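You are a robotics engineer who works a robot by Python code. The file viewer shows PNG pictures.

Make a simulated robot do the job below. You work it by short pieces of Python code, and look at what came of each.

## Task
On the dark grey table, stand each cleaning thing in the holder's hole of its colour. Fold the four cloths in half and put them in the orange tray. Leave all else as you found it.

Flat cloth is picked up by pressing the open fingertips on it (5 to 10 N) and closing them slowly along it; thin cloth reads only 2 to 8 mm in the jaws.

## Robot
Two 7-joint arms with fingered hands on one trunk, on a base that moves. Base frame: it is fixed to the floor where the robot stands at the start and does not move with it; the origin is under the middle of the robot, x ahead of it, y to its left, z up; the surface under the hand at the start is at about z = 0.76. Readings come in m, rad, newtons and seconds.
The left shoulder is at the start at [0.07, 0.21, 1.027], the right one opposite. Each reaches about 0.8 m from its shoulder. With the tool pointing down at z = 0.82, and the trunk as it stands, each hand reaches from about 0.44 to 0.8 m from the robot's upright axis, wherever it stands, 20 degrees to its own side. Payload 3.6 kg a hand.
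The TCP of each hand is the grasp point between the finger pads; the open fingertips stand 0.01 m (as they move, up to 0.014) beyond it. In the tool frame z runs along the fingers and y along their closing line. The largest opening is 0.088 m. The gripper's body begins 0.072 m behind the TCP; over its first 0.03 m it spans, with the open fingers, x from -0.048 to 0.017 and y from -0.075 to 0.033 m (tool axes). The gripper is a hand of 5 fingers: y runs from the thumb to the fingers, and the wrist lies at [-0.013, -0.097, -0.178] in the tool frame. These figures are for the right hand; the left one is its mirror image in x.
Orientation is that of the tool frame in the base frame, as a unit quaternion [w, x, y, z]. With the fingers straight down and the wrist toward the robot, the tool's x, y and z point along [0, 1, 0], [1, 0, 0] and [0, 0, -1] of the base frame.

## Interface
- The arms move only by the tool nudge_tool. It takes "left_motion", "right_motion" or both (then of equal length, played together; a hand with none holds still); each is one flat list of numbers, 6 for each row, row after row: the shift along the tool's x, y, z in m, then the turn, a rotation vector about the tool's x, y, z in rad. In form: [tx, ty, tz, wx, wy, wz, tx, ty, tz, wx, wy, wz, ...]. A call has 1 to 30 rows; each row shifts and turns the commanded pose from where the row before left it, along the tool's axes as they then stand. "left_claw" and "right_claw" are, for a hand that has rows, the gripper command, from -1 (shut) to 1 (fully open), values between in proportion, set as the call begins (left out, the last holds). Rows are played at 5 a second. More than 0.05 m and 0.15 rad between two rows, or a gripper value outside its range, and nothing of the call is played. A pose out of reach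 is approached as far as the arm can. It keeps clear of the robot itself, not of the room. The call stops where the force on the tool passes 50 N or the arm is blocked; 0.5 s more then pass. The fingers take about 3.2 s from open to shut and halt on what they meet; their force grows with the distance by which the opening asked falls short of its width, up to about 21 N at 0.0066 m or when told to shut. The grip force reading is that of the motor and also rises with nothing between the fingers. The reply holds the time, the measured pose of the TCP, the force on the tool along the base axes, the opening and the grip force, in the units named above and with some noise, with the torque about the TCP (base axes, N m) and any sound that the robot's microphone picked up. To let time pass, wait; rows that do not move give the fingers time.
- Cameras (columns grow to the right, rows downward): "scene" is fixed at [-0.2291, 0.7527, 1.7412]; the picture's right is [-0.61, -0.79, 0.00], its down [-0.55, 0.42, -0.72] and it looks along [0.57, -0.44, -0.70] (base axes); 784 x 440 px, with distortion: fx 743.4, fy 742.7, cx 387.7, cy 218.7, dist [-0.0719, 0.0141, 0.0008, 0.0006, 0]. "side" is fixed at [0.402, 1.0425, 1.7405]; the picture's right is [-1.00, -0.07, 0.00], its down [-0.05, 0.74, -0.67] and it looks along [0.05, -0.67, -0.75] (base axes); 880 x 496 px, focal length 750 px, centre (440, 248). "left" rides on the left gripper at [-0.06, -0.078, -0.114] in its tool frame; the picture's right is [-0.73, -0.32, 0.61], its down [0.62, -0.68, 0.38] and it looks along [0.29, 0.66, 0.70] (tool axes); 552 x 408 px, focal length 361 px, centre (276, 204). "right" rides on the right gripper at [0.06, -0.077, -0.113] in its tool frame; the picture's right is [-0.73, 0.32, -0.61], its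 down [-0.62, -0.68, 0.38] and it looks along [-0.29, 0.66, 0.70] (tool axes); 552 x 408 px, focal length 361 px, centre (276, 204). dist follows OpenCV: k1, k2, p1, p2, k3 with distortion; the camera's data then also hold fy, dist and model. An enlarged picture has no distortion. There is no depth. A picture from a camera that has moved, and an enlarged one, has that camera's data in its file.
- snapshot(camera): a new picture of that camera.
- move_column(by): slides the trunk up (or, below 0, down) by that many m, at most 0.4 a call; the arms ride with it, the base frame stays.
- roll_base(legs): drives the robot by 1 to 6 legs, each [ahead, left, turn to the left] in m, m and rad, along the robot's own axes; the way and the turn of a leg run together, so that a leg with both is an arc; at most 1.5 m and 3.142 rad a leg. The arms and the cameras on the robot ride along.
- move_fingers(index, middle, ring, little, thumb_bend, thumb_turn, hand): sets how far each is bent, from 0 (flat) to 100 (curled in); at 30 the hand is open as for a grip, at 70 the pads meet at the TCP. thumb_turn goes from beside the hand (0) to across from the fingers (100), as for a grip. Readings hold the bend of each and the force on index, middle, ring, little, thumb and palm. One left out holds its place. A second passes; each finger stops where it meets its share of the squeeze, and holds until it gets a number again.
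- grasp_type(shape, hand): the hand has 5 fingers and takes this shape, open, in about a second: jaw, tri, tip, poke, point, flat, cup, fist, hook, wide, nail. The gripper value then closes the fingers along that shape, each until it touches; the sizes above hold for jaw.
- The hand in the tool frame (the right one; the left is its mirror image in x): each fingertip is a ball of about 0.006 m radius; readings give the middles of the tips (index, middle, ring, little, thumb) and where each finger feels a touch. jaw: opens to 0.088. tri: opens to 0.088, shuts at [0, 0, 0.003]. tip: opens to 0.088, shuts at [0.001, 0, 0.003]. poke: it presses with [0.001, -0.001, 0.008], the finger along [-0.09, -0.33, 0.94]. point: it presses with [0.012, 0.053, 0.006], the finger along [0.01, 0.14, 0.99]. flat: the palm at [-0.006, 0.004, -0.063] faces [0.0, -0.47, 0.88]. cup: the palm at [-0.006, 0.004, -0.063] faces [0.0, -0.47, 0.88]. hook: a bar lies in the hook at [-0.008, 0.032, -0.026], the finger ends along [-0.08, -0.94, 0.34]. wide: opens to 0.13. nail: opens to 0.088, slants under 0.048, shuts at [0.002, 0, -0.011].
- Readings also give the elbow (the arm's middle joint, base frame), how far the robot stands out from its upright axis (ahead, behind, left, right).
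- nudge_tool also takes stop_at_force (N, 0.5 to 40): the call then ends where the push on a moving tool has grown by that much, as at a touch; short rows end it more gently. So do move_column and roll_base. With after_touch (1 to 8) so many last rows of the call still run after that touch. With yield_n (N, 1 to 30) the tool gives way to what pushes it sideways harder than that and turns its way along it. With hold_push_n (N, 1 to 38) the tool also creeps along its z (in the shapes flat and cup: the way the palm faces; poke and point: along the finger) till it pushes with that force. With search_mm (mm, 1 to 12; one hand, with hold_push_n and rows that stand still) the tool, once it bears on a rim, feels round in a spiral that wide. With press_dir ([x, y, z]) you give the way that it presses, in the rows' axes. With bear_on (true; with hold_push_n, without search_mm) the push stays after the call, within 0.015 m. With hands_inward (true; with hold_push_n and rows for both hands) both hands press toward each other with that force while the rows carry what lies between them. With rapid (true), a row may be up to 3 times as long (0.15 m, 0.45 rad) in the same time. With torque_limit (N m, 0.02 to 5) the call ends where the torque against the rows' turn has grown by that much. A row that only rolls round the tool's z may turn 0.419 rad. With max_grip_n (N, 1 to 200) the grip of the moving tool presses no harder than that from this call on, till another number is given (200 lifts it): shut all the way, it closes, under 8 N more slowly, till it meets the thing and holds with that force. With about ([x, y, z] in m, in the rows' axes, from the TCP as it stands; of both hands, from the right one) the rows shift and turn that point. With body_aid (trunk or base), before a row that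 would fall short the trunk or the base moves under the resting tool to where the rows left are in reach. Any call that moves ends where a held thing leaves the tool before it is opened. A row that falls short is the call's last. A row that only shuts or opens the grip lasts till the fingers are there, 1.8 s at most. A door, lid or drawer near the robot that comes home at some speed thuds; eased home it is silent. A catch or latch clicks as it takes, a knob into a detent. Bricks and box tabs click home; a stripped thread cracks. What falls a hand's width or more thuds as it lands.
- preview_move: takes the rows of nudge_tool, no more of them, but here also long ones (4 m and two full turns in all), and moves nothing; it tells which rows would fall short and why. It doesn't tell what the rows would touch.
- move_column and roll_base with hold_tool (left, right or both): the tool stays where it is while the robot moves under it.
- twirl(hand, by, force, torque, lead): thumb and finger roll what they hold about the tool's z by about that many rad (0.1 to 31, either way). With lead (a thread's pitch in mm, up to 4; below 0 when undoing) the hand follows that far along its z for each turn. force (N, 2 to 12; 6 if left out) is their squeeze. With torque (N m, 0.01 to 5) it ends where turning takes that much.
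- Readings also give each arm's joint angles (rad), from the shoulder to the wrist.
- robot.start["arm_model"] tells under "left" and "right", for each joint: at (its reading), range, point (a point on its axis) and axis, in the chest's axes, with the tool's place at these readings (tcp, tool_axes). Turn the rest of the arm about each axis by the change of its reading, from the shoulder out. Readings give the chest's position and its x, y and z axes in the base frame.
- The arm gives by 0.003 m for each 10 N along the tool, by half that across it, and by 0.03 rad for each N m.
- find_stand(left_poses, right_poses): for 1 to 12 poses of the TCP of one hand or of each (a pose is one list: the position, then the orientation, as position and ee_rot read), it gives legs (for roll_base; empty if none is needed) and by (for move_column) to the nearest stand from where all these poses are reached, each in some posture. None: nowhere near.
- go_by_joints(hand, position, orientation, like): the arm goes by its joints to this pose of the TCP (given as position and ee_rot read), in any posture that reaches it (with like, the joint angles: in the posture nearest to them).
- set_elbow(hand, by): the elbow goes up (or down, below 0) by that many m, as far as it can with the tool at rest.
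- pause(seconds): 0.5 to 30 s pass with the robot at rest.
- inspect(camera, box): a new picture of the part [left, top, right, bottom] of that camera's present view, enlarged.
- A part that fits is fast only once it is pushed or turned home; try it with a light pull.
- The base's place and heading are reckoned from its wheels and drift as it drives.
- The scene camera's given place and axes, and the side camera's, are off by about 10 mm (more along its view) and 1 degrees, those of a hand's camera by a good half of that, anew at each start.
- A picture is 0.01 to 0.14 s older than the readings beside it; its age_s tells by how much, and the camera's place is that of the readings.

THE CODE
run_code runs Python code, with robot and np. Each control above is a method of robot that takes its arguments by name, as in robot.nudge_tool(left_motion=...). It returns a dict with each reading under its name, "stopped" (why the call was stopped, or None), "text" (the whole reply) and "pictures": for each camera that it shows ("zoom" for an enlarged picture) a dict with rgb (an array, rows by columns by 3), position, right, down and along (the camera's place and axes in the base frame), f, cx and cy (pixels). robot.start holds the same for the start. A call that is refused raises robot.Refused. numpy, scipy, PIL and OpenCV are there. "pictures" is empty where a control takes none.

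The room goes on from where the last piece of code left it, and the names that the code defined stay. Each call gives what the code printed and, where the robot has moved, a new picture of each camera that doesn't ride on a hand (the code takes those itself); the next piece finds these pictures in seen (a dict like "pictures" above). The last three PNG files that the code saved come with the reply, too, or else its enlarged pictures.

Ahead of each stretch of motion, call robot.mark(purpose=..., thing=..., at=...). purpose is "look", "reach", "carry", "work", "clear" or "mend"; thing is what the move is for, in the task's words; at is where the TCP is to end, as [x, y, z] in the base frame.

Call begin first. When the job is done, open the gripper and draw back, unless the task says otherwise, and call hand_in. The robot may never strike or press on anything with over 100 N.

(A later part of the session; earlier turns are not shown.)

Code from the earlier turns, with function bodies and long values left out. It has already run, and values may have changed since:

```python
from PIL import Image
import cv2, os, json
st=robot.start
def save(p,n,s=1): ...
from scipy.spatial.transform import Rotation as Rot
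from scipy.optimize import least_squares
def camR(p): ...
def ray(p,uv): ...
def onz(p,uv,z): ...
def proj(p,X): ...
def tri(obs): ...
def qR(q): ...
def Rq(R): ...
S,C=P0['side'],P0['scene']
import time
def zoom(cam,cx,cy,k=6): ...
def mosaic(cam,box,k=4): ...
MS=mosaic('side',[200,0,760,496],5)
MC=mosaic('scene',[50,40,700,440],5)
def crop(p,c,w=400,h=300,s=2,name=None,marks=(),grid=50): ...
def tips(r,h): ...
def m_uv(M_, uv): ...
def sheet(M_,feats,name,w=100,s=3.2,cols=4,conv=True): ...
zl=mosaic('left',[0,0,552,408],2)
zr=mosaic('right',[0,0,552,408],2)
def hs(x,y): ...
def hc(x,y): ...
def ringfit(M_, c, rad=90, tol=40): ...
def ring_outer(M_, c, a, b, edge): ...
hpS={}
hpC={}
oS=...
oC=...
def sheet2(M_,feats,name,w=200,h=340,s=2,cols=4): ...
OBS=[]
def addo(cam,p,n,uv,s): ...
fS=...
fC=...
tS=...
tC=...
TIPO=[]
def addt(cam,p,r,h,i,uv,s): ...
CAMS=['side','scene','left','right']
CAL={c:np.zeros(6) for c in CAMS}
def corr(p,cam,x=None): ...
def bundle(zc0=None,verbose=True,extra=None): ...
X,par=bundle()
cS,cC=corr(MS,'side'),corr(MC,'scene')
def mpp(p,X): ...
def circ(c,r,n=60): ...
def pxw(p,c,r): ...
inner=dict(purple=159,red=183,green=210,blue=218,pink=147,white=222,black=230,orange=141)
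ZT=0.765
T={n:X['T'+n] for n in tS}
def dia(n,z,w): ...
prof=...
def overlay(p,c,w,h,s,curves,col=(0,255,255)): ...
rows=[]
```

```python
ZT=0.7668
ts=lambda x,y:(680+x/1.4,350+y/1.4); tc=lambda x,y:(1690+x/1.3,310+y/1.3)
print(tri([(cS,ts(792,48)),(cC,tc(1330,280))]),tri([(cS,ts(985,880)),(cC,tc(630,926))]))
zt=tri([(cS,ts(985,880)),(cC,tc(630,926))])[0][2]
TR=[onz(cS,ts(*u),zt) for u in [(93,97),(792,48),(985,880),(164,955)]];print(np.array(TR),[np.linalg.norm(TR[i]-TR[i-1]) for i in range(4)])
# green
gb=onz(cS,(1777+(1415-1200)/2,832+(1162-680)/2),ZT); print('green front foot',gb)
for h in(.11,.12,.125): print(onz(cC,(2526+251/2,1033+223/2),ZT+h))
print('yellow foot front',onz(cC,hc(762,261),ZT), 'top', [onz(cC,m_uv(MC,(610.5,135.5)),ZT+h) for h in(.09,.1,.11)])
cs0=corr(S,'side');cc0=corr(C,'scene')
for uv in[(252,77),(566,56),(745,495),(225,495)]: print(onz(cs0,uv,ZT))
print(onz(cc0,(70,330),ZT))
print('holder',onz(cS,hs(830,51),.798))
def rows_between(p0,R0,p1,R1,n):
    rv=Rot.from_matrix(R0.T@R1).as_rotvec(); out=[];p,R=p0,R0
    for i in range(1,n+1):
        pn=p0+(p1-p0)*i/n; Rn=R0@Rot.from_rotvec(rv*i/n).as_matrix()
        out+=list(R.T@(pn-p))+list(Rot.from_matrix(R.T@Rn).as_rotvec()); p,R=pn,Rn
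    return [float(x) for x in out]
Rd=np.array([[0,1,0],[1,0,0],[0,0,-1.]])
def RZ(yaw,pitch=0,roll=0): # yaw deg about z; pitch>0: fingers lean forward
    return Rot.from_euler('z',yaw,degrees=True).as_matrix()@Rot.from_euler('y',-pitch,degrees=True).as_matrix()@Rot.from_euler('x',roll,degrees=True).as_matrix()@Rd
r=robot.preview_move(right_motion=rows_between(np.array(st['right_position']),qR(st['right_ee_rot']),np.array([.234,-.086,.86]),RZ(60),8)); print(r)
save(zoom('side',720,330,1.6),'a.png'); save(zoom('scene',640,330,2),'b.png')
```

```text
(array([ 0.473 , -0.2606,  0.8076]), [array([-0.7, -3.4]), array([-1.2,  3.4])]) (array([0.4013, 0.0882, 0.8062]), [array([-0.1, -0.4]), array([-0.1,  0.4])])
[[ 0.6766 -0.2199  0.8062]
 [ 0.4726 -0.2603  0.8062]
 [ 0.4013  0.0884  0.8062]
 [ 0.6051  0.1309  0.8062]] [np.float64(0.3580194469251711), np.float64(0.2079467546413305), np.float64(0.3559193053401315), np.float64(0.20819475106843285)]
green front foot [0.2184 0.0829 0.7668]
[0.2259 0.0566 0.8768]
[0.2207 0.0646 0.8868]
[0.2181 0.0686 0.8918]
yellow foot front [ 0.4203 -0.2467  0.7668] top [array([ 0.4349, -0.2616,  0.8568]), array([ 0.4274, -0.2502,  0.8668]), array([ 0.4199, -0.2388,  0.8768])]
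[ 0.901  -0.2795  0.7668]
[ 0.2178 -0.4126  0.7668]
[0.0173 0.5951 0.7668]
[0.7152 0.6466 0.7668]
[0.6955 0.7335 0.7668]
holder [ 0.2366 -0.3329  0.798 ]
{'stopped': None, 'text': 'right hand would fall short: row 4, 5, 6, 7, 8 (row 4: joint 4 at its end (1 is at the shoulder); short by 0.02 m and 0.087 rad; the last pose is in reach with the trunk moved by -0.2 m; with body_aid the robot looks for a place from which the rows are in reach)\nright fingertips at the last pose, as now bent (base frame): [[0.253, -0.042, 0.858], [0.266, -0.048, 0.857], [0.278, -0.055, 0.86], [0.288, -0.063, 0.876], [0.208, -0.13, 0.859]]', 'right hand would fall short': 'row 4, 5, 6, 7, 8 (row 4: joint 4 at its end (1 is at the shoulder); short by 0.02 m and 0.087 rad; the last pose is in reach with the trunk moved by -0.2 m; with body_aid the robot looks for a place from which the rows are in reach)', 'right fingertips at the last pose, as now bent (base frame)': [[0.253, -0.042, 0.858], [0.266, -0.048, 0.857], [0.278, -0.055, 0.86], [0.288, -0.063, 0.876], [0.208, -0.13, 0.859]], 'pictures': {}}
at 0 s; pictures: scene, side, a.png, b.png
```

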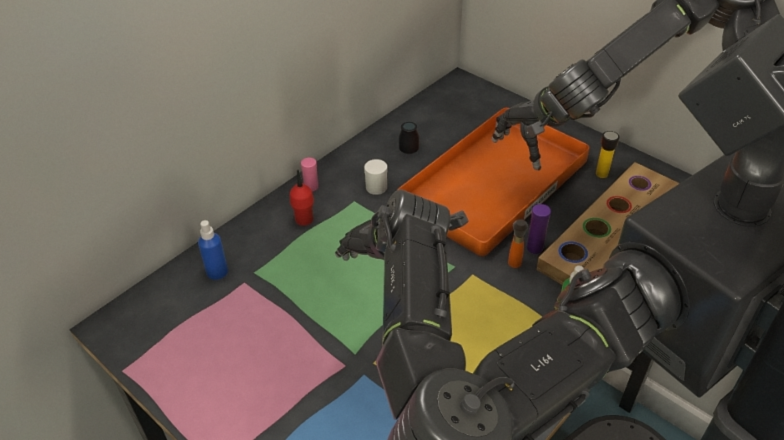

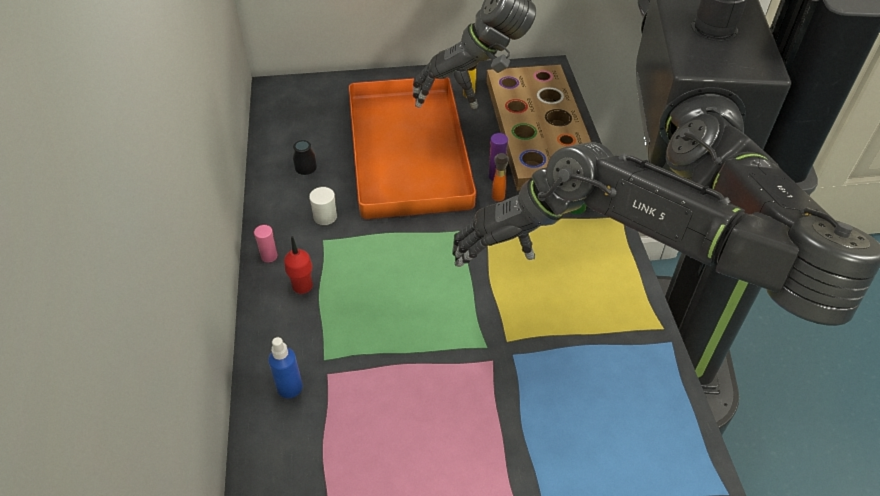

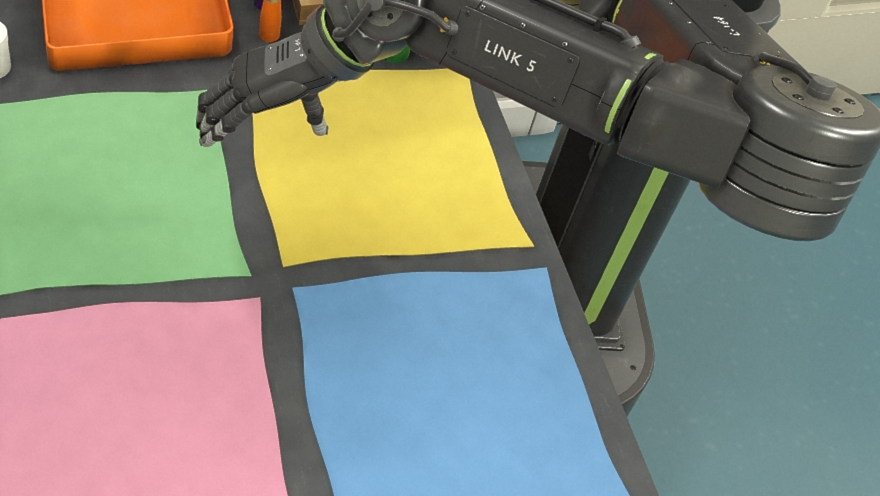

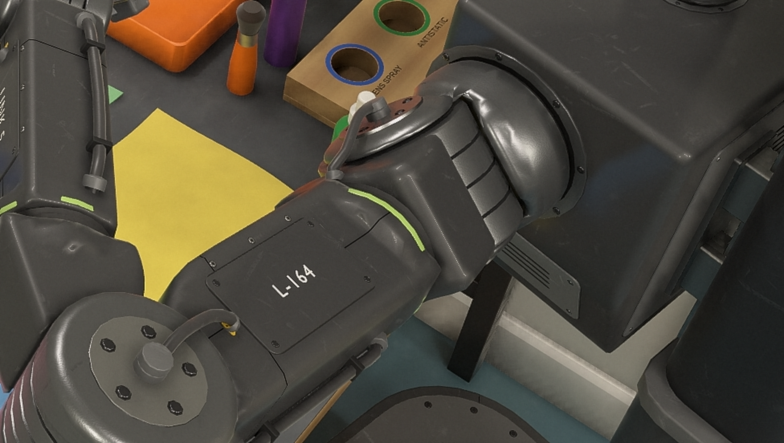

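```python
TH=np.degrees(np.arctan2(-.2603+.2199,.4726-.6766))+180; print(TH)
TH=11.25; U=np.array([np.cos(np.radians(TH)),np.sin(np.radians(TH)),0]); V=np.array([-U[1],U[0],0]); Zv=np.array([0,0,1.])
def W(u,v,z): return u*U+v*V+z*Zv
def uvz(p): return np.array([np.dot(p,U),np.dot(p,V),p[2]])
T['green']=np.array([.2207,.0646,ZT+.12]); T['yellow']=np.array([.432,-.257,ZT+.095])
for n in T: print(n,uvz(T[n]), uvz(X['H'+n]) if 'H'+n in X else '')
for n in X:
    if n[0] in 'gpbyth': print(n,uvz(X[n]))
print([uvz(t) for t in TR])
print('chest corner',tri([(cC,hc(1035,678)),(cs0,(658,81))]))
print('chest bottom', onz(cc0,(702,392),.87), 'leg', onz(cc0,(625,411),0),'base front',onz(cc0,(590,414),.25))
AM=st['arm_model']
def skew(a): return np.array([[0,-a[2],a[1]],[a[2],0,-a[0]],[-a[1],a[0],0]])
ARM={}
for h in AM:
    a=np.array(AM[h]['axis'],float);a/=np.linalg.norm(a,axis=1)[:,None]
    Rt=np.array(AM[h]['tool_axes'],float).T;Uu,_,Vt=np.linalg.svd(Rt)
    ARM[h]=dict(at=np.array(AM[h]['at']),rng=np.array(AM[h]['range']),pt=np.array(AM[h]['point']),ax=a,K=[skew(x) for x in a],tcp=np.array(AM[h]['tcp']),Rt=Uu@Vt)
def fk(h,q):
    A=ARM[h];R=np.eye(3);t=np.zeros(3);P=[];AX=[]
    for i in range(7):
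        P.append(R@A['pt'][i]+t);AX.append(R@A['ax'][i]);d=q[i]-A['at'][i];K=A['K'][i]
        Ri=np.eye(3)+np.sin(d)*K+(1-np.cos(d))*K@K
        t=t+R@(A['pt'][i]-Ri@A['pt'][i]);R=R@Ri
    return R@A['tcp']+t,R@A['Rt'],np.array(P),np.array(AX)
for h in ARM:
    p,R,P_,AX=fk(h,np.zeros(7)); print(h,p,R.round(2).tolist());print(P_);print(AX.round(2))
```

```text
11.201868136838414
blue [0.7422 0.3377 0.8866] [ 0.2885 -0.0838  0.7981]
red [0.7228 0.1461 0.8877] [ 0.2887 -0.2432  0.7982]
pink [0.779  0.0744 0.8302] [ 0.2131 -0.337   0.7981]
white [ 0.6818 -0.0086  0.8203] [ 0.2129 -0.2691  0.7981]
black [ 0.7154 -0.1441  0.8223] [ 0.2128 -0.1975  0.7981]
purple [ 0.3577 -0.0757  0.8604] [ 0.2888 -0.3231  0.7982]
orange [ 0.3635 -0.0219  0.8667] [ 0.2128 -0.1299  0.7981]
green [0.2291 0.0203 0.8868] [ 0.2886 -0.1635  0.7981]
yellow [ 0.3736 -0.3363  0.8618] 
b1 [0.4024 0.3223 0.768 ]
b2 [0.1508 0.3293 0.7678]
g1 [0.6866 0.0488 0.7677]
g2 [0.6906 0.297  0.7684]
g3 [0.439  0.3041 0.7676]
g4 [0.4365 0.054  0.7678]
h1 [ 0.3266 -0.3726  0.7981]
h2 [ 0.3263 -0.0339  0.7981]
p1 [0.6865 0.3227 0.7677]
p2 [0.4347 0.3294 0.7678]
p3 [0.6901 0.5711 0.7679]
t1 [ 0.8303 -0.4529  0.7652]
y0 [0.4027 0.0485 0.7678]
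y1 [0.4065 0.2973 0.7677]
y2 [0.1548 0.3036 0.7678]
[array([ 0.6207, -0.3477,  0.8062]), array([ 0.4128, -0.3475,  0.8062]), array([0.4108, 0.0084, 0.8062]), array([0.619 , 0.0103, 0.8062])]
chest corner (array([0.1421, 0.1003, 1.0739]), [array([ 0.8, -2.2]), array([0.1, 0.4])])
chest bottom [-0.0285  0.0855  0.87  ] leg [ 0.2553 -0.364   0.    ] base front [ 0.2303 -0.1358  0.25  ]
left [ 0.0401  0.1975 -0.7978] [[0.0, 0.8, -0.6], [1.0, 0.0, 0.0], [0.0, -0.6, -0.8]]
[[ 0.0681  0.1412  0.0004]
 [ 0.0681  0.2092  0.0005]
 [ 0.0683  0.2093 -0.0915]
 [ 0.0978  0.2096 -0.3062]
 [ 0.0689  0.2096 -0.3994]
 [ 0.0693  0.2099 -0.5974]
 [ 0.0694  0.2099 -0.6524]]
[[ 0. -1. -0.]
 [ 1.  0.  0.]
 [-0. -0.  1.]
 [-0. -1. -0.]
 [-0. -0.  1.]
 [-0. -1. -0.]
 [-0. -0.  1.]]
right [ 0.0398 -0.198  -0.7983] [[0.0, 0.8, -0.6], [1.0, 0.0, 0.0], [0.0, -0.6, -0.8]]
[[ 0.0681 -0.1435  0.0001]
 [ 0.0681 -0.2114  0.    ]
 [ 0.0682 -0.2113 -0.092 ]
 [ 0.0977 -0.2111 -0.3067]
 [ 0.0688 -0.211  -0.4   ]
 [ 0.0691 -0.2108 -0.598 ]
 [ 0.0692 -0.2107 -0.653 ]]
[[ 0. -1. -0.]
 [-1.  0. -0.]
 [ 0.  0. -1.]
 [-0. -1. -0.]
 [ 0.  0. -1.]
 [-0. -1. -0.]
 [ 0.  0. -1.]]
at 0 s; pictures: none, as the robot has not moved
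```

```python
def rotm(ax,a):
    a=np.asarray(a,float);c,s=np.cos(a),np.sin(a);R=np.zeros(a.shape+(3,3));i,j,k={'x':(0,1,2),'y':(1,2,0),'z':(2,0,1)}[ax]
    R[...,i,i]=1;R[...,j,j]=c;R[...,k,k]=c;R[...,j,k]=-s;R[...,k,j]=s;return R
GE={}
for h in ARM:
    p,R,P_,AX=fk(h,np.zeros(7)); GE[h]=dict(S=P_[1],e=(P_[3]-P_[1])*[1,0,1],f=(P_[5]-P_[3])*[1,0,1],Rt=R,wt=R.T@(P_[5]-p),sg=1 if h=='left' else -1)
print(GE['left']['wt'],GE['right']['wt'])
PSI=np.radians(np.arange(-180,180,6.))
def ikall(h,p,R):
    # p,R in chest frame; returns q (n,7), elbow, wrist, margin
    G=GE[h];sg=G['sg'];Wc=p+R@G['wt'];d=Wc-G['S'];D=np.linalg.norm(d);e,f=G['e'],G['f'];le,lf=np.linalg.norm(e),np.linalg.norm(f)
    c=(D*D-le*le-lf*lf)/(2*le*lf)
    if abs(c)>=1: return None
    q4=np.arccos(c)+np.arctan2(e[0],-e[2])-np.arctan2(f[0],-f[2]); R4=rotm('y',-q4); w=e+R4@f
    n=d/D;wn=w/np.linalg.norm(w);eb=e-wn*(e@wn);eb/=np.linalg.norm(eb)
    dn=np.array([0,0,-1.])+n*n[2];dn/=np.linalg.norm(dn);out=np.cross(n,dn)*sg
    en=np.cos(PSI)[:,None]*dn+np.sin(PSI)[:,None]*out
    B=np.array([wn,eb,np.cross(wn,eb)]);A=np.stack([np.tile(n,(len(PSI),1)),en,np.cross(n,en)],2);Rs=A@B
    a2=np.arcsin(-Rs[:,1,2]);a1=np.arctan2(Rs[:,0,2],Rs[:,2,2]);a3=np.arctan2(Rs[:,1,0],Rs[:,1,1])
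    Rw=np.transpose(Rs@R4,(0,2,1))@R@G['Rt'].T
    b2=np.arccos(np.clip(Rw[:,2,2],-1,1));b1=np.arctan2(Rw[:,1,2],Rw[:,0,2]);b3=np.arctan2(Rw[:,2,1],-Rw[:,2,0])
    Q=[];wr=lambda x:(x+np.pi)%(2*np.pi)-np.pi
    for (x1,x2,x3) in((a1,a2,a3),(a1+np.pi,np.pi-a2,a3+np.pi)):
        for (y1,y2,y3) in((b1,b2,b3),(b1+np.pi,-b2,b3+np.pi)):
            Q.append(np.stack([wr(-x1),wr(sg*x2),wr(sg*x3),q4+0*x1,wr(sg*y1),-y2,wr(sg*y3)],1))
    Q=np.array(Q);rg=ARM[h]['rng'];m=np.minimum(Q-rg[:,0],rg[:,1]-Q);m[...,3]=np.minimum(Q[...,3]-.3,rg[3,1]-Q[...,3])
    return Q,G['S']+Rs@e,Wc,m.min(2)
def chest_of(r): return np.array(r['chest position'],float),np.array(r['chest axes'],float).T
cp,cR=chest_of(st)
for h in ARM:
    o=ikall(h,cR.T@(np.array(st[h+'_position'])-cp),cR.T@qR(st[h+'_ee_rot'])); d=np.abs(o[0]-ARM[h]['at']).max(2); i=np.unravel_index(d.argmin(),d.shape); print(h,i,np.degrees(PSI[i[1]]),o[0][i],o[1][i[1]]+cp,o[3][i]); print(np.round(o[3].max(0),2))
```

```text
[ 0.0126 -0.0969 -0.1778] [-0.0126 -0.0968 -0.1778]
left (np.int64(2), np.int64(47)) 102.0 [ 0.6784  1.9693 -0.4995  2.4527  1.4852 -0.9735  0.8012] [0.0239 0.4984 1.1263] 0.06052111602212662
[-0.1  -0.05  0.01  0.06  0.06  0.06  0.02 -0.04 -0.09 -0.13 -0.16 -0.19 -0.21 -0.22 -0.32 -0.42 -0.51 -0.6  -0.69 -0.78 -0.87 -0.95 -1.02 -1.09 -1.14 -1.18 -1.2  -1.21
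 -1.19 -1.15 -1.1  -1.04 -0.97 -0.89 -0.81 -0.72 -0.63 -0.54 -0.44 -0.35 -0.25 -0.15 -0.06  0.04  0.06  0.06  0.06  0.06  0.06  0.06  0.06  0.06  0.06  0.06 -0.02 -0.11
 -0.19 -0.28 -0.36 -0.16]
right (np.int64(1), np.int64(50)) 119.99999999999999 [ 2.1696  0.4462 -1.9899  2.1137 -1.8455  1.219  -1.4174] [ 0.315  -0.3183  1.1797] 0.1947077308741456
[-0.1  -0.15 -0.19 -0.24 -0.28 -0.32 -0.36 -0.39 -0.46 -0.55 -0.63 -0.72 -0.81 -0.9  -0.99 -1.07 -1.11 -1.05 -0.97 -0.88 -0.79 -0.7  -0.61 -0.53 -0.47 -0.54 -0.6  -0.66
 -0.72 -0.77 -0.8  -0.83 -0.85 -0.86 -0.85 -0.83 -0.81 -0.77 -0.72 -0.67 -0.61 -0.54 -0.47 -0.4  -0.32 -0.24 -0.15 -0.07  0.02  0.11  0.19  0.28  0.38  0.32  0.25  0.18
  0.11  0.05 -0.   -0.05]
at 0 s; pictures: none, as the robot has not moved
```

```python
HOLE={n:X['H'+n].copy() for n in inner}
GH=dict(white=.047,black=.05,pink=.055,purple=.08,orange=.07,red=.066,blue=.075,green=.075)
def stand_pose(u,v,hd,dz): return W(u,v,1.027+dz),rotm('z',np.radians(hd+TH))
def boxd(P,lo=np.array([-.2,-.13,-.17]),hi=np.array([.145,.13,.06])): return np.linalg.norm(np.maximum(np.maximum(lo-P,P-hi),0),axis=-1)
def score(h,sp,p,R,full=False):
    cp,cR=sp; pc=cR.T@(p-cp);Rc=cR.T@R; o=ikall(h,pc,Rc)
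    if o is None: return -1 if not full else None
    Q,E,Wc,m=o; Ew=E@cR.T+cp
    cl=np.minimum.reduce([boxd(E+(Wc-E)*t)-.06 for t in(0,.3,.6,1)]+[Ew@V+.455-.085,Ew[:,2]-.95])
    mm=np.minimum(m,cl*4+.1)
    if full: return Q,Ew,mm
    return mm.max()
def best(h,sp,p,yaws,pitch=0):
    s=[score(h,sp,p,RT(y,pitch)) for y in yaws]; i=int(np.argmax(s)); return s[i],yaws[i]
_RT={}
def RT(y,pitch=0,roll=0):
    k=(y,pitch,roll)
    if k not in _RT: _RT[k]=RZ(TH+y,pitch,roll)
    return _RT[k]
def pickp(n,dz=0): return np.array([T[n][0],T[n][1],ZT+GH[n]+dz])
def placep(n,dz=0): return np.array([HOLE[n][0],HOLE[n][1],ZT+GH[n]+.005+dz])
t0=time.time(); res=[]
yl=list(range(-120,61,30)); yr=list(range(-90,121,30))
for u in(-.05,0,.05):
  for v in(.05,.15,.25):
    for hd in(-60,-40,-20,0):
      for dz in(0,.1,.2):
        sp=stand_pose(u,v,hd,dz); d={}
        for n in GH:
            d[n]=[min(best(h,sp,pickp(n),ys)[0],best(h,sp,placep(n,.02),ys)[0]) for h,ys in(('left',yl),('right',yr))]
        res.append((sorted(max(x) for x in d.values()),u,v,hd,dz,d))
print(time.time()-t0)
res.sort(key=lambda r:-(r[0][0]+.3*r[0][1]+.1*r[0][2]))
for r in res[:14]: print(r[1:5],{n:np.round(x,2).tolist() for n,x in r[5].items()})
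```

```text
10.581517696380615
(0, 0.25, -60, 0.1) {'white': [0.65, -1.0], 'black': [0.37, -1.0], 'pink': [0.42, -1.0], 'purple': [0.51, 0.55], 'orange': [0.37, 0.47], 'red': [0.72, -1.0], 'blue': [0.38, -1.0], 'green': [0.19, 0.59]}
(0, 0.25, -60, 0) {'white': [0.48, -1.0], 'black': [0.5, -1.0], 'pink': [0.44, -1.0], 'purple': [0.45, 0.55], 'orange': [0.29, 0.46], 'red': [0.65, -1.0], 'blue': [0.34, -1.0], 'green': [0.22, 0.52]}
(0.05, 0.25, -60, 0.1) {'white': [0.57, -1.0], 'black': [0.66, -1.0], 'pink': [0.34, -1.0], 'purple': [0.41, 0.67], 'orange': [0.26, 0.52], 'red': [0.71, -1.0], 'blue': [0.31, -1.0], 'green': [0.21, 0.53]}
(0.05, 0.25, -60, 0) {'white': [0.49, -1.0], 'black': [0.5, -1.0], 'pink': [0.37, -1.0], 'purple': [0.34, 0.61], 'orange': [0.17, 0.47], 'red': [0.66, -1.0], 'blue': [0.29, -1.0], 'green': [0.2, 0.51]}
(0.05, 0.25, -60, 0.2) {'white': [0.51, -1.0], 'black': [0.41, -1.0], 'pink': [0.23, -1.0], 'purple': [0.46, 0.65], 'orange': [0.45, 0.58], 'red': [0.73, -1.0], 'blue': [0.47, -1.0], 'green': [0.18, 0.59]}
(0, 0.15, -60, 0.2) {'white': [0.77, -1.0], 'black': [0.56, -1.0], 'pink': [0.7, -1.0], 'purple': [0.4, 0.41], 'orange': [0.29, 0.32], 'red': [0.77, -1.0], 'blue': [0.23, -1.0], 'green': [0.16, 0.44]}
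(0, 0.15, -40, 0) {'white': [0.47, -1.0], 'black': [0.49, -1.0], 'pink': [0.25, -1.0], 'purple': [0.41, 0.23], 'orange': [0.29, 0.26], 'red': [0.47, -1.0], 'blue': [0.29, -1.0], 'green': [0.21, 0.31]}
(0, 0.15, -40, 0.1) {'white': [0.46, -1.0], 'black': [0.32, -1.0], 'pink': [0.24, -1.0], 'purple': [0.4, 0.24], 'orange': [0.36, 0.28], 'red': [0.63, -1.0], 'blue': [0.33, -1.0], 'green': [0.19, 0.27]}
(0.05, 0.15, -60, 0) {'white': [0.58, -1.0], 'black': [0.28, -1.0], 'pink': [0.65, -1.0], 'purple': [0.13, 0.39], 'orange': [0.08, 0.41], 'red': [0.51, -1.0], 'blue': [0.21, -1.0], 'green': [0.11, 0.41]}
(0.05, 0.15, -60, 0.2) {'white': [0.73, -1.0], 'black': [0.54, -1.0], 'pink': [0.61, -1.0], 'purple': [0.3, 0.48], 'orange': [0.22, 0.41], 'red': [0.71, -1.0], 'blue': [0.16, -1.0], 'green': [0.18, 0.46]}
(0.05, 0.15, -60, 0.1) {'white': [0.65, -1.0], 'black': [0.35, -1.0], 'pink': [0.65, -1.0], 'purple': [0.11, 0.36], 'orange': [0.09, 0.36], 'red': [0.55, -1.0], 'blue': [0.18, -1.0], 'green': [0.19, 0.38]}
(-0.05, 0.05, -40, 0) {'white': [0.48, -1.0], 'black': [0.29, -1.0], 'pink': [0.52, -1.0], 'purple': [0.32, 0.18], 'orange': [0.18, 0.27], 'red': [0.51, -1.0], 'blue': [0.2, -1.0], 'green': [-0.05, 0.34]}
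(0, 0.05, -40, 0.1) {'white': [0.57, -1.0], 'black': [0.29, -1.0], 'pink': [0.55, -1.0], 'purple': [0.23, 0.14], 'orange': [0.08, 0.19], 'red': [0.55, -1.0], 'blue': [0.22, -1.0], 'green': [0.03, 0.21]}
(0, 0.05, -40, 0.2) {'white': [0.69, -1.0], 'black': [0.48, -1.0], 'pink': [0.52, -1.0], 'purple': [0.41, 0.16], 'orange': [0.23, 0.18], 'red': [0.71, -1.0], 'blue': [0.22, -1.0], 'green': [0.11, 0.19]}
at 0 s; pictures: none, as the robot has not moved
```

```python
HAND=dict(white='left',black='left',pink='left',red='left',blue='left',purple='right',orange='right',green='right')
res=[]
yl=list(range(-120,46,15)); yr=list(range(-90,61,15))
for u in(-.04,0,.04):
  for v in(.1,.15,.2):
    for hd in(-60,-50,-40):
      for dz in(.04,.08,.12):
        sp=stand_pose(u,v,hd,dz); d={}
        for n in GH:
            h=HAND[n];ys=yl if h=='left' else yr
            d[n]=best(h,sp,pickp(n),ys if n!='pink' else [0,15,30])+best(h,sp,placep(n,.02),ys)
        res.append((sorted(min(x[0],x[2]) for x in d.values()),u,v,hd,dz,d))
res.sort(key=lambda r:-(r[0][0]+.3*r[0][1]+.1*r[0][2]))
for r in res[:10]: print(r[1:5],{n:np.round(x,2).tolist() for n,x in r[5].items()})
for z in(.15,.2,.25,.3): print(z,[onz(cc0,uv,z)[:2] for uv in[(560,432),(575,418),(600,413),(640,420),(680,437)]],[onz(cs0,uv,z)[:2] for uv in[(727,350),(738,400),(735,415),(725,425),(700,385)]])
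save(zoom('scene',620,390,3),'a.png'); save(zoom('scene',130,390,3),'b.png')
```

```text
(0, 0.2, -50, 0.08) {'white': [0.65, -90.0, 0.55, -120.0], 'black': [0.43, -30.0, 0.69, -120.0], 'pink': [0.46, 0.0, 0.35, -105.0], 'purple': [0.6, 60.0, 0.44, -45.0], 'orange': [0.6, 30.0, 0.43, 60.0], 'red': [0.68, -45.0, 0.73, -120.0], 'blue': [0.76, -30.0, 0.33, -120.0], 'green': [0.35, 60.0, 0.47, 60.0]}
(0, 0.2, -50, 0.04) {'white': [0.58, -90.0, 0.55, -120.0], 'black': [0.51, -30.0, 0.65, -120.0], 'pink': [0.4, 0.0, 0.36, -105.0], 'purple': [0.59, 60.0, 0.45, -45.0], 'orange': [0.6, 30.0, 0.44, 60.0], 'red': [0.61, -45.0, 0.66, -105.0], 'blue': [0.71, -15.0, 0.31, -120.0], 'green': [0.32, 60.0, 0.48, 60.0]}
(0, 0.2, -50, 0.12) {'white': [0.71, -75.0, 0.55, -105.0], 'black': [0.3, -30.0, 0.71, -120.0], 'pink': [0.54, 0.0, 0.33, -105.0], 'purple': [0.6, 60.0, 0.45, -15.0], 'orange': [0.61, 30.0, 0.44, 45.0], 'red': [0.77, -60.0, 0.73, -120.0], 'blue': [0.82, -30.0, 0.37, -120.0], 'green': [0.4, 60.0, 0.47, 60.0]}
(-0.04, 0.2, -60, 0.12) {'white': [0.76, -45.0, 0.69, -120.0], 'black': [0.3, -30.0, 0.63, -120.0], 'pink': [0.65, 0.0, 0.66, -105.0], 'purple': [0.38, 15.0, 0.59, 15.0], 'orange': [0.29, 15.0, 0.55, 60.0], 'red': [0.9, -45.0, 0.73, -120.0], 'blue': [0.75, 15.0, 0.31, -120.0], 'green': [0.56, 45.0, 0.59, 30.0]}
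(0, 0.2, -60, 0.12) {'white': [0.77, -60.0, 0.69, -120.0], 'black': [0.66, -30.0, 0.6, -120.0], 'pink': [0.53, 0.0, 0.6, -105.0], 'purple': [0.5, 15.0, 0.54, 0.0], 'orange': [0.41, 15.0, 0.53, 30.0], 'red': [0.88, -45.0, 0.73, -120.0], 'blue': [0.7, -60.0, 0.23, -120.0], 'green': [0.54, 60.0, 0.56, 45.0]}
(-0.04, 0.2, -60, 0.08) {'white': [0.66, -75.0, 0.7, -120.0], 'black': [0.43, -30.0, 0.58, -120.0], 'pink': [0.62, 15.0, 0.67, -105.0], 'purple': [0.38, 15.0, 0.59, 15.0], 'orange': [0.3, 15.0, 0.55, 60.0], 'red': [0.84, -45.0, 0.71, -120.0], 'blue': [0.72, -45.0, 0.27, -120.0], 'green': [0.55, 45.0, 0.59, -15.0]}
(-0.04, 0.15, -50, 0.12) {'white': [0.74, -60.0, 0.69, -120.0], 'black': [0.27, -30.0, 0.59, -120.0], 'pink': [0.62, 0.0, 0.56, -105.0], 'purple': [0.5, 45.0, 0.35, -60.0], 'orange': [0.42, 30.0, 0.32, 15.0], 'red': [0.8, -30.0, 0.73, -120.0], 'blue': [0.88, -15.0, 0.29, -120.0], 'green': [0.46, 60.0, 0.41, -30.0]}
(-0.04, 0.15, -50, 0.08) {'white': [0.65, -75.0, 0.7, -120.0], 'black': [0.41, -30.0, 0.54, -120.0], 'pink': [0.55, 0.0, 0.56, -105.0], 'purple': [0.48, 45.0, 0.34, -60.0], 'orange': [0.43, 30.0, 0.3, 60.0], 'red': [0.67, -30.0, 0.71, -120.0], 'blue': [0.8, -15.0, 0.25, -120.0], 'green': [0.47, 60.0, 0.4, -30.0]}
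(-0.04, 0.2, -60, 0.04) {'white': [0.56, -30.0, 0.63, -105.0], 'black': [0.5, -30.0, 0.55, -120.0], 'pink': [0.6, 0.0, 0.66, -105.0], 'purple': [0.39, 15.0, 0.58, -30.0], 'orange': [0.3, 15.0, 0.56, 60.0], 'red': [0.76, -45.0, 0.67, -120.0], 'blue': [0.71, 30.0, 0.25, -120.0], 'green': [0.53, 60.0, 0.6, 0.0]}
(0.04, 0.2, -50, 0.12) {'white': [0.71, -60.0, 0.48, -120.0], 'black': [0.64, -30.0, 0.63, -120.0], 'pink': [0.47, 0.0, 0.26, -105.0], 'purple': [0.54, 60.0, 0.45, 0.0], 'orange': [0.59, 60.0, 0.42, 60.0], 'red': [0.76, -45.0, 0.67, -120.0], 'blue': [0.79, -60.0, 0.31, -120.0], 'green': [0.26, 60.0, 0.45, 15.0]}
0.15 [array([ 0.2709, -0.1024]), array([ 0.2753, -0.1582]), array([ 0.2477, -0.2161]), array([ 0.1754, -0.2778]), array([ 0.0868, -0.3172])] [array([-0.2556, -0.0719]), array([-0.256,  0.072]), array([-0.2412,  0.1135]), array([-0.2128,  0.1419]), array([-0.1711,  0.0367])]
0.2 [array([ 0.2554, -0.0757]), array([ 0.2597, -0.1298]), array([ 0.233 , -0.1859]), array([ 0.1629, -0.2456]), array([ 0.0771, -0.2838])] [array([-0.235 , -0.0368]), array([-0.2354,  0.1025]), array([-0.221 ,  0.1427]), array([-0.1934,  0.1702]), array([-0.1531,  0.0683])]
0.25 [array([ 0.2399, -0.0491]), array([ 0.244 , -0.1013]), array([ 0.2182, -0.1556]), array([ 0.1504, -0.2135]), array([ 0.0673, -0.2504])] [array([-0.2143, -0.0018]), array([-0.2147,  0.133 ]), array([-0.2008,  0.1719]), array([-0.1741,  0.1985]), array([-0.1351,  0.1   ])]
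0.3 [array([ 0.2244, -0.0224]), array([ 0.2284, -0.0729]), array([ 0.2034, -0.1254]), array([ 0.1379, -0.1813]), array([ 0.0576, -0.2169])] [array([-0.1936,  0.0332]), array([-0.194 ,  0.1635]), array([-0.1806,  0.2011]), array([-0.1548,  0.2269]), array([-0.1171,  0.1316])]
at 0 s; pictures: a.png, b.png
```

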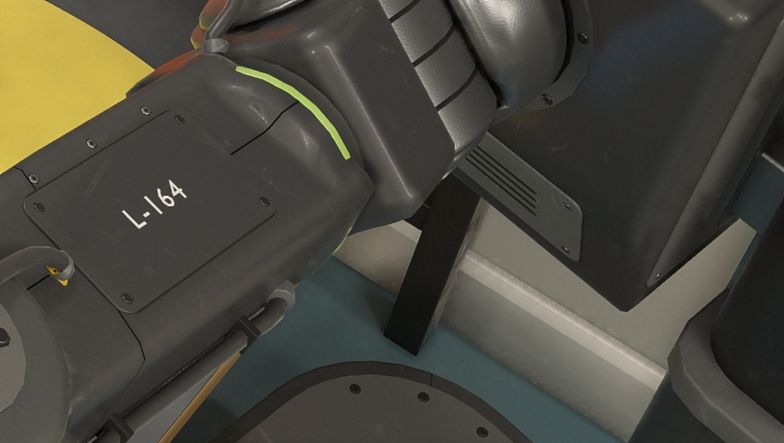

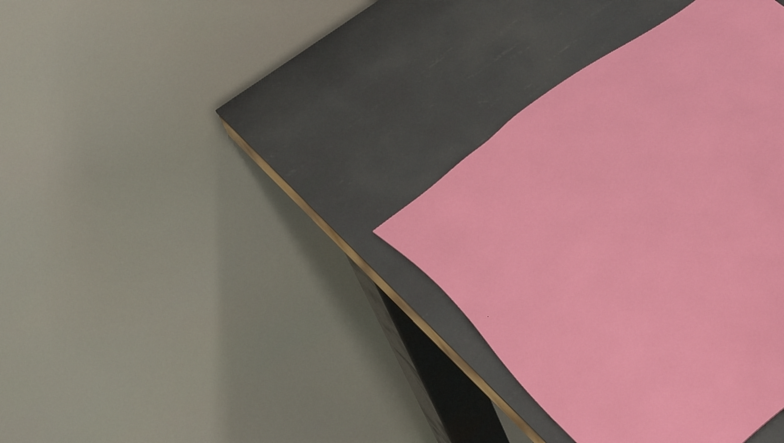

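```python
LAST=dict(st)
def upd(r,show=True):
    global LAST
    LAST.update({k:v for k,v in r.items() if k!='pictures'})
    if show: brief(r)
    return r
def brief(r,hands=('left','right')):
    print('t',r.get('time'),'stopped:',r.get('stopped'))
    known=('time','left_','right_','trunk travel','robot x','stands out','chest ')
    for ln in r['text'].split('\n'):
        if not ln.startswith(known): print('  >',ln)
    for h in hands:
        if h+'_position' in r:
            R=qR(r[h+'_ee_rot']); y=R[:,1]
            print(' ',h,'uvz',uvz(np.array(r[h+'_position'])),'yaw %.1f tilt %.1f'%(np.degrees(np.arctan2(y@V,y@U)),np.degrees(np.arccos(min(1,-R[2,2])))),'F',r[h+'_wrist_force'],'w',r[h+'_width'],'g',r[h+'_finger_force'],'q',np.round(r[h+'_joint angles'],2).tolist(),'elb',uvz(np.array(r[h+'_elbow'])).round(3))
def leg_to(u,v,hd):
    x,y,th=LAST['robot x, y, heading']; d=rotm('z',-th)@(W(u,v,0)-[x,y,0]); a=np.radians(hd+TH)-th
    if abs(a)<1e-3: return [float(d[0]),float(d[1]),float(a)]
    M=np.array([[np.sin(a),-(1-np.cos(a))],[1-np.cos(a),np.sin(a)]])/a; s=np.linalg.solve(M,d[:2]); return [float(s[0]),float(s[1]),float(a)]
def mark(purpose,thing,at): robot.mark(purpose=purpose,thing=thing,at=[float(x) for x in at])
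mark('reach','white polish jar',pickp('white'))
upd(robot.move_column(by=0.09))
lg=leg_to(-.02,.17,-52);print(lg)
r=upd(robot.roll_base(legs=[lg])); print(r['robot x, y, heading'],r['chest position'],r['chest axes'],r['pictures'].keys())
```

```text
t 1.7 stopped: None
  left uvz [0.4285 0.2544 1.0174] yaw -11.2 tilt 0.1 F [0.7, 0.2, 0.4] w 0.0877 g 0.1 q [0.69, 1.96, -0.5, 2.46, 1.48, -0.99, 0.81] elb [0.121 0.485 1.213]
  right uvz [ 0.4487 -0.1234  0.996 ] yaw -11.1 tilt 0.2 F [-0.5, 0.2, -0.3] w 0.0877 g 0.1 q [2.22, 0.43, -2.04, 2.12, -1.83, 1.18, -1.4] elb [ 0.243 -0.369  1.281]
[-0.10442597545752148, 0.13688797355329124, -0.7112216701876893]
t 4.1 stopped: None
  left uvz [0.4725 0.0824 1.0181] yaw -51.7 tilt 0.1 F [0.6, 0.0, 0.2] w 0.0877 g 0.2 q [0.69, 1.96, -0.5, 2.46, 1.48, -0.99, 0.81] elb [0.389 0.459 1.213]
  right uvz [ 0.2427 -0.2179  0.9963] yaw -51.7 tilt 0.2 F [-0.5, -0.1, 0.8] w 0.0877 g 0.1 q [2.22, 0.43, -2.04, 2.12, -1.83, 1.18, -1.4] elb [-0.074 -0.27   1.281]
[-0.0508, 0.1607, -0.707] [-0.0483, 0.1605, 1.117] [[0.7598, -0.6502, -0.0023], [0.6502, 0.7598, -0.0003], [0.002, -0.0012, 1.0]] dict_keys([])
at 4 s; pictures: scene, side
```

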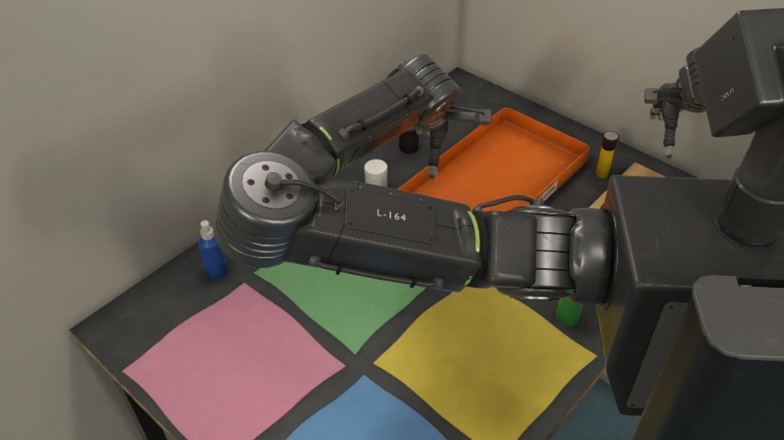

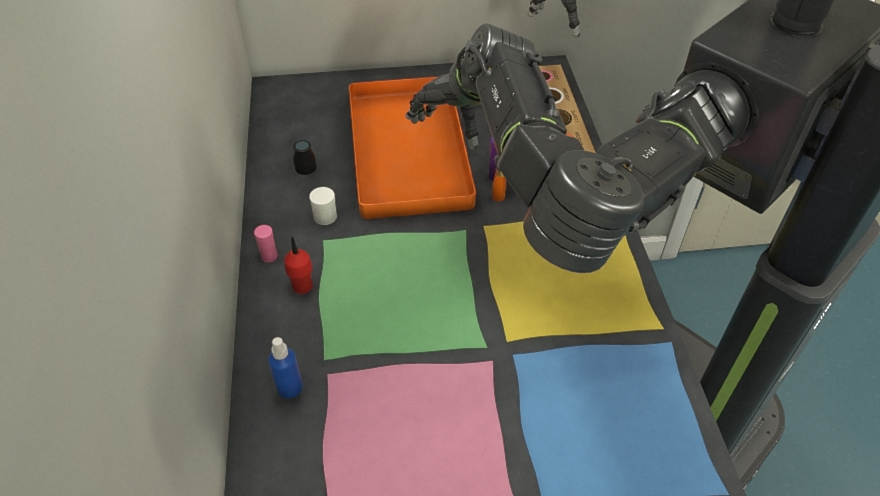

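```python
def snap(cam):
    p=robot.snapshot(camera=cam)['pictures'][cam]; p=dict(p); p['cam']=cam; return p
def up(p,s=2):
    q=dict(p); q['rgb']=cv2.resize(p['rgb'],None,fx=s,fy=s,interpolation=cv2.INTER_CUBIC); q['f']=p['f']*s; q['cx']=(p['cx']+.5)*s-.5; q['cy']=(p['cy']+.5)*s-.5; return q
def scene_curves():
    cu=[circ(HOLE[n],inner_d[n]/2) for n in HOLE]
    cu+=[[X[a] for a in('g1','g2','g3','g4','g1')],TR+[TR[0]]]
    cu+=[circ(T[n],prof[n][-1][1]) for n in prof]
    return cu
inner_d=dict(purple=.0332,red=.0369,green=.0408,blue=.0409,pink=.0309,white=.0453,black=.0455,orange=.0271)
def full(p,curves=(),s=1,grid=100):
    H,Wd=p['rgb'].shape[:2]; im=crop(p,(Wd/2,H/2),Wd,H,s,grid=grid); R=camR(p)
    for cu in curves:
        if min((R.T@(np.asarray(x)-p['position']))[2] for x in cu)<.03: continue
        u=np.array([proj(p,x) for x in cu]); u=(u+.5)*s-.5
        if np.abs(u).max()<2e4: cv2.polylines(im,[np.round(u*8).astype(np.int32)],False,(0,255,255),1,cv2.LINE_AA,3)
    return im
L1=mosaic('left',[0,0,552,408],2); R1=mosaic('right',[0,0,552,408],2); r1=dict(LAST)
Image.fromarray(full(corr(L1,'left'),scene_curves(),1.3)).save('l.png');Image.fromarray(full(corr(R1,'right'),scene_curves(),1.3)).save('r.png')
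sc1=corr(zoom('scene',600,300,4),'scene'); sc2=corr(zoom('scene',560,140,2.5),'scene'); sd1=corr(zoom('side',490,80,4),'side')
Image.fromarray(np.vstack([np.hstack([crop(p,(392,220),784,440,1,marks=[proj(p,x+qR(r1[h+'_ee_rot'])@[0,0,-.0049]) for h in('left','right') for x in tips(r1,h)]) for p in (sc1,sc2)]),crop(sd1,(440,248),1568,496,1,marks=[proj(sd1,x+qR(r1[h+'_ee_rot'])@[0,0,-.0049]) for h in('left','right') for x in tips(r1,h)])])).save('t.png')
```

```text
at 4 s; pictures: l.png, r.png, t.png
```

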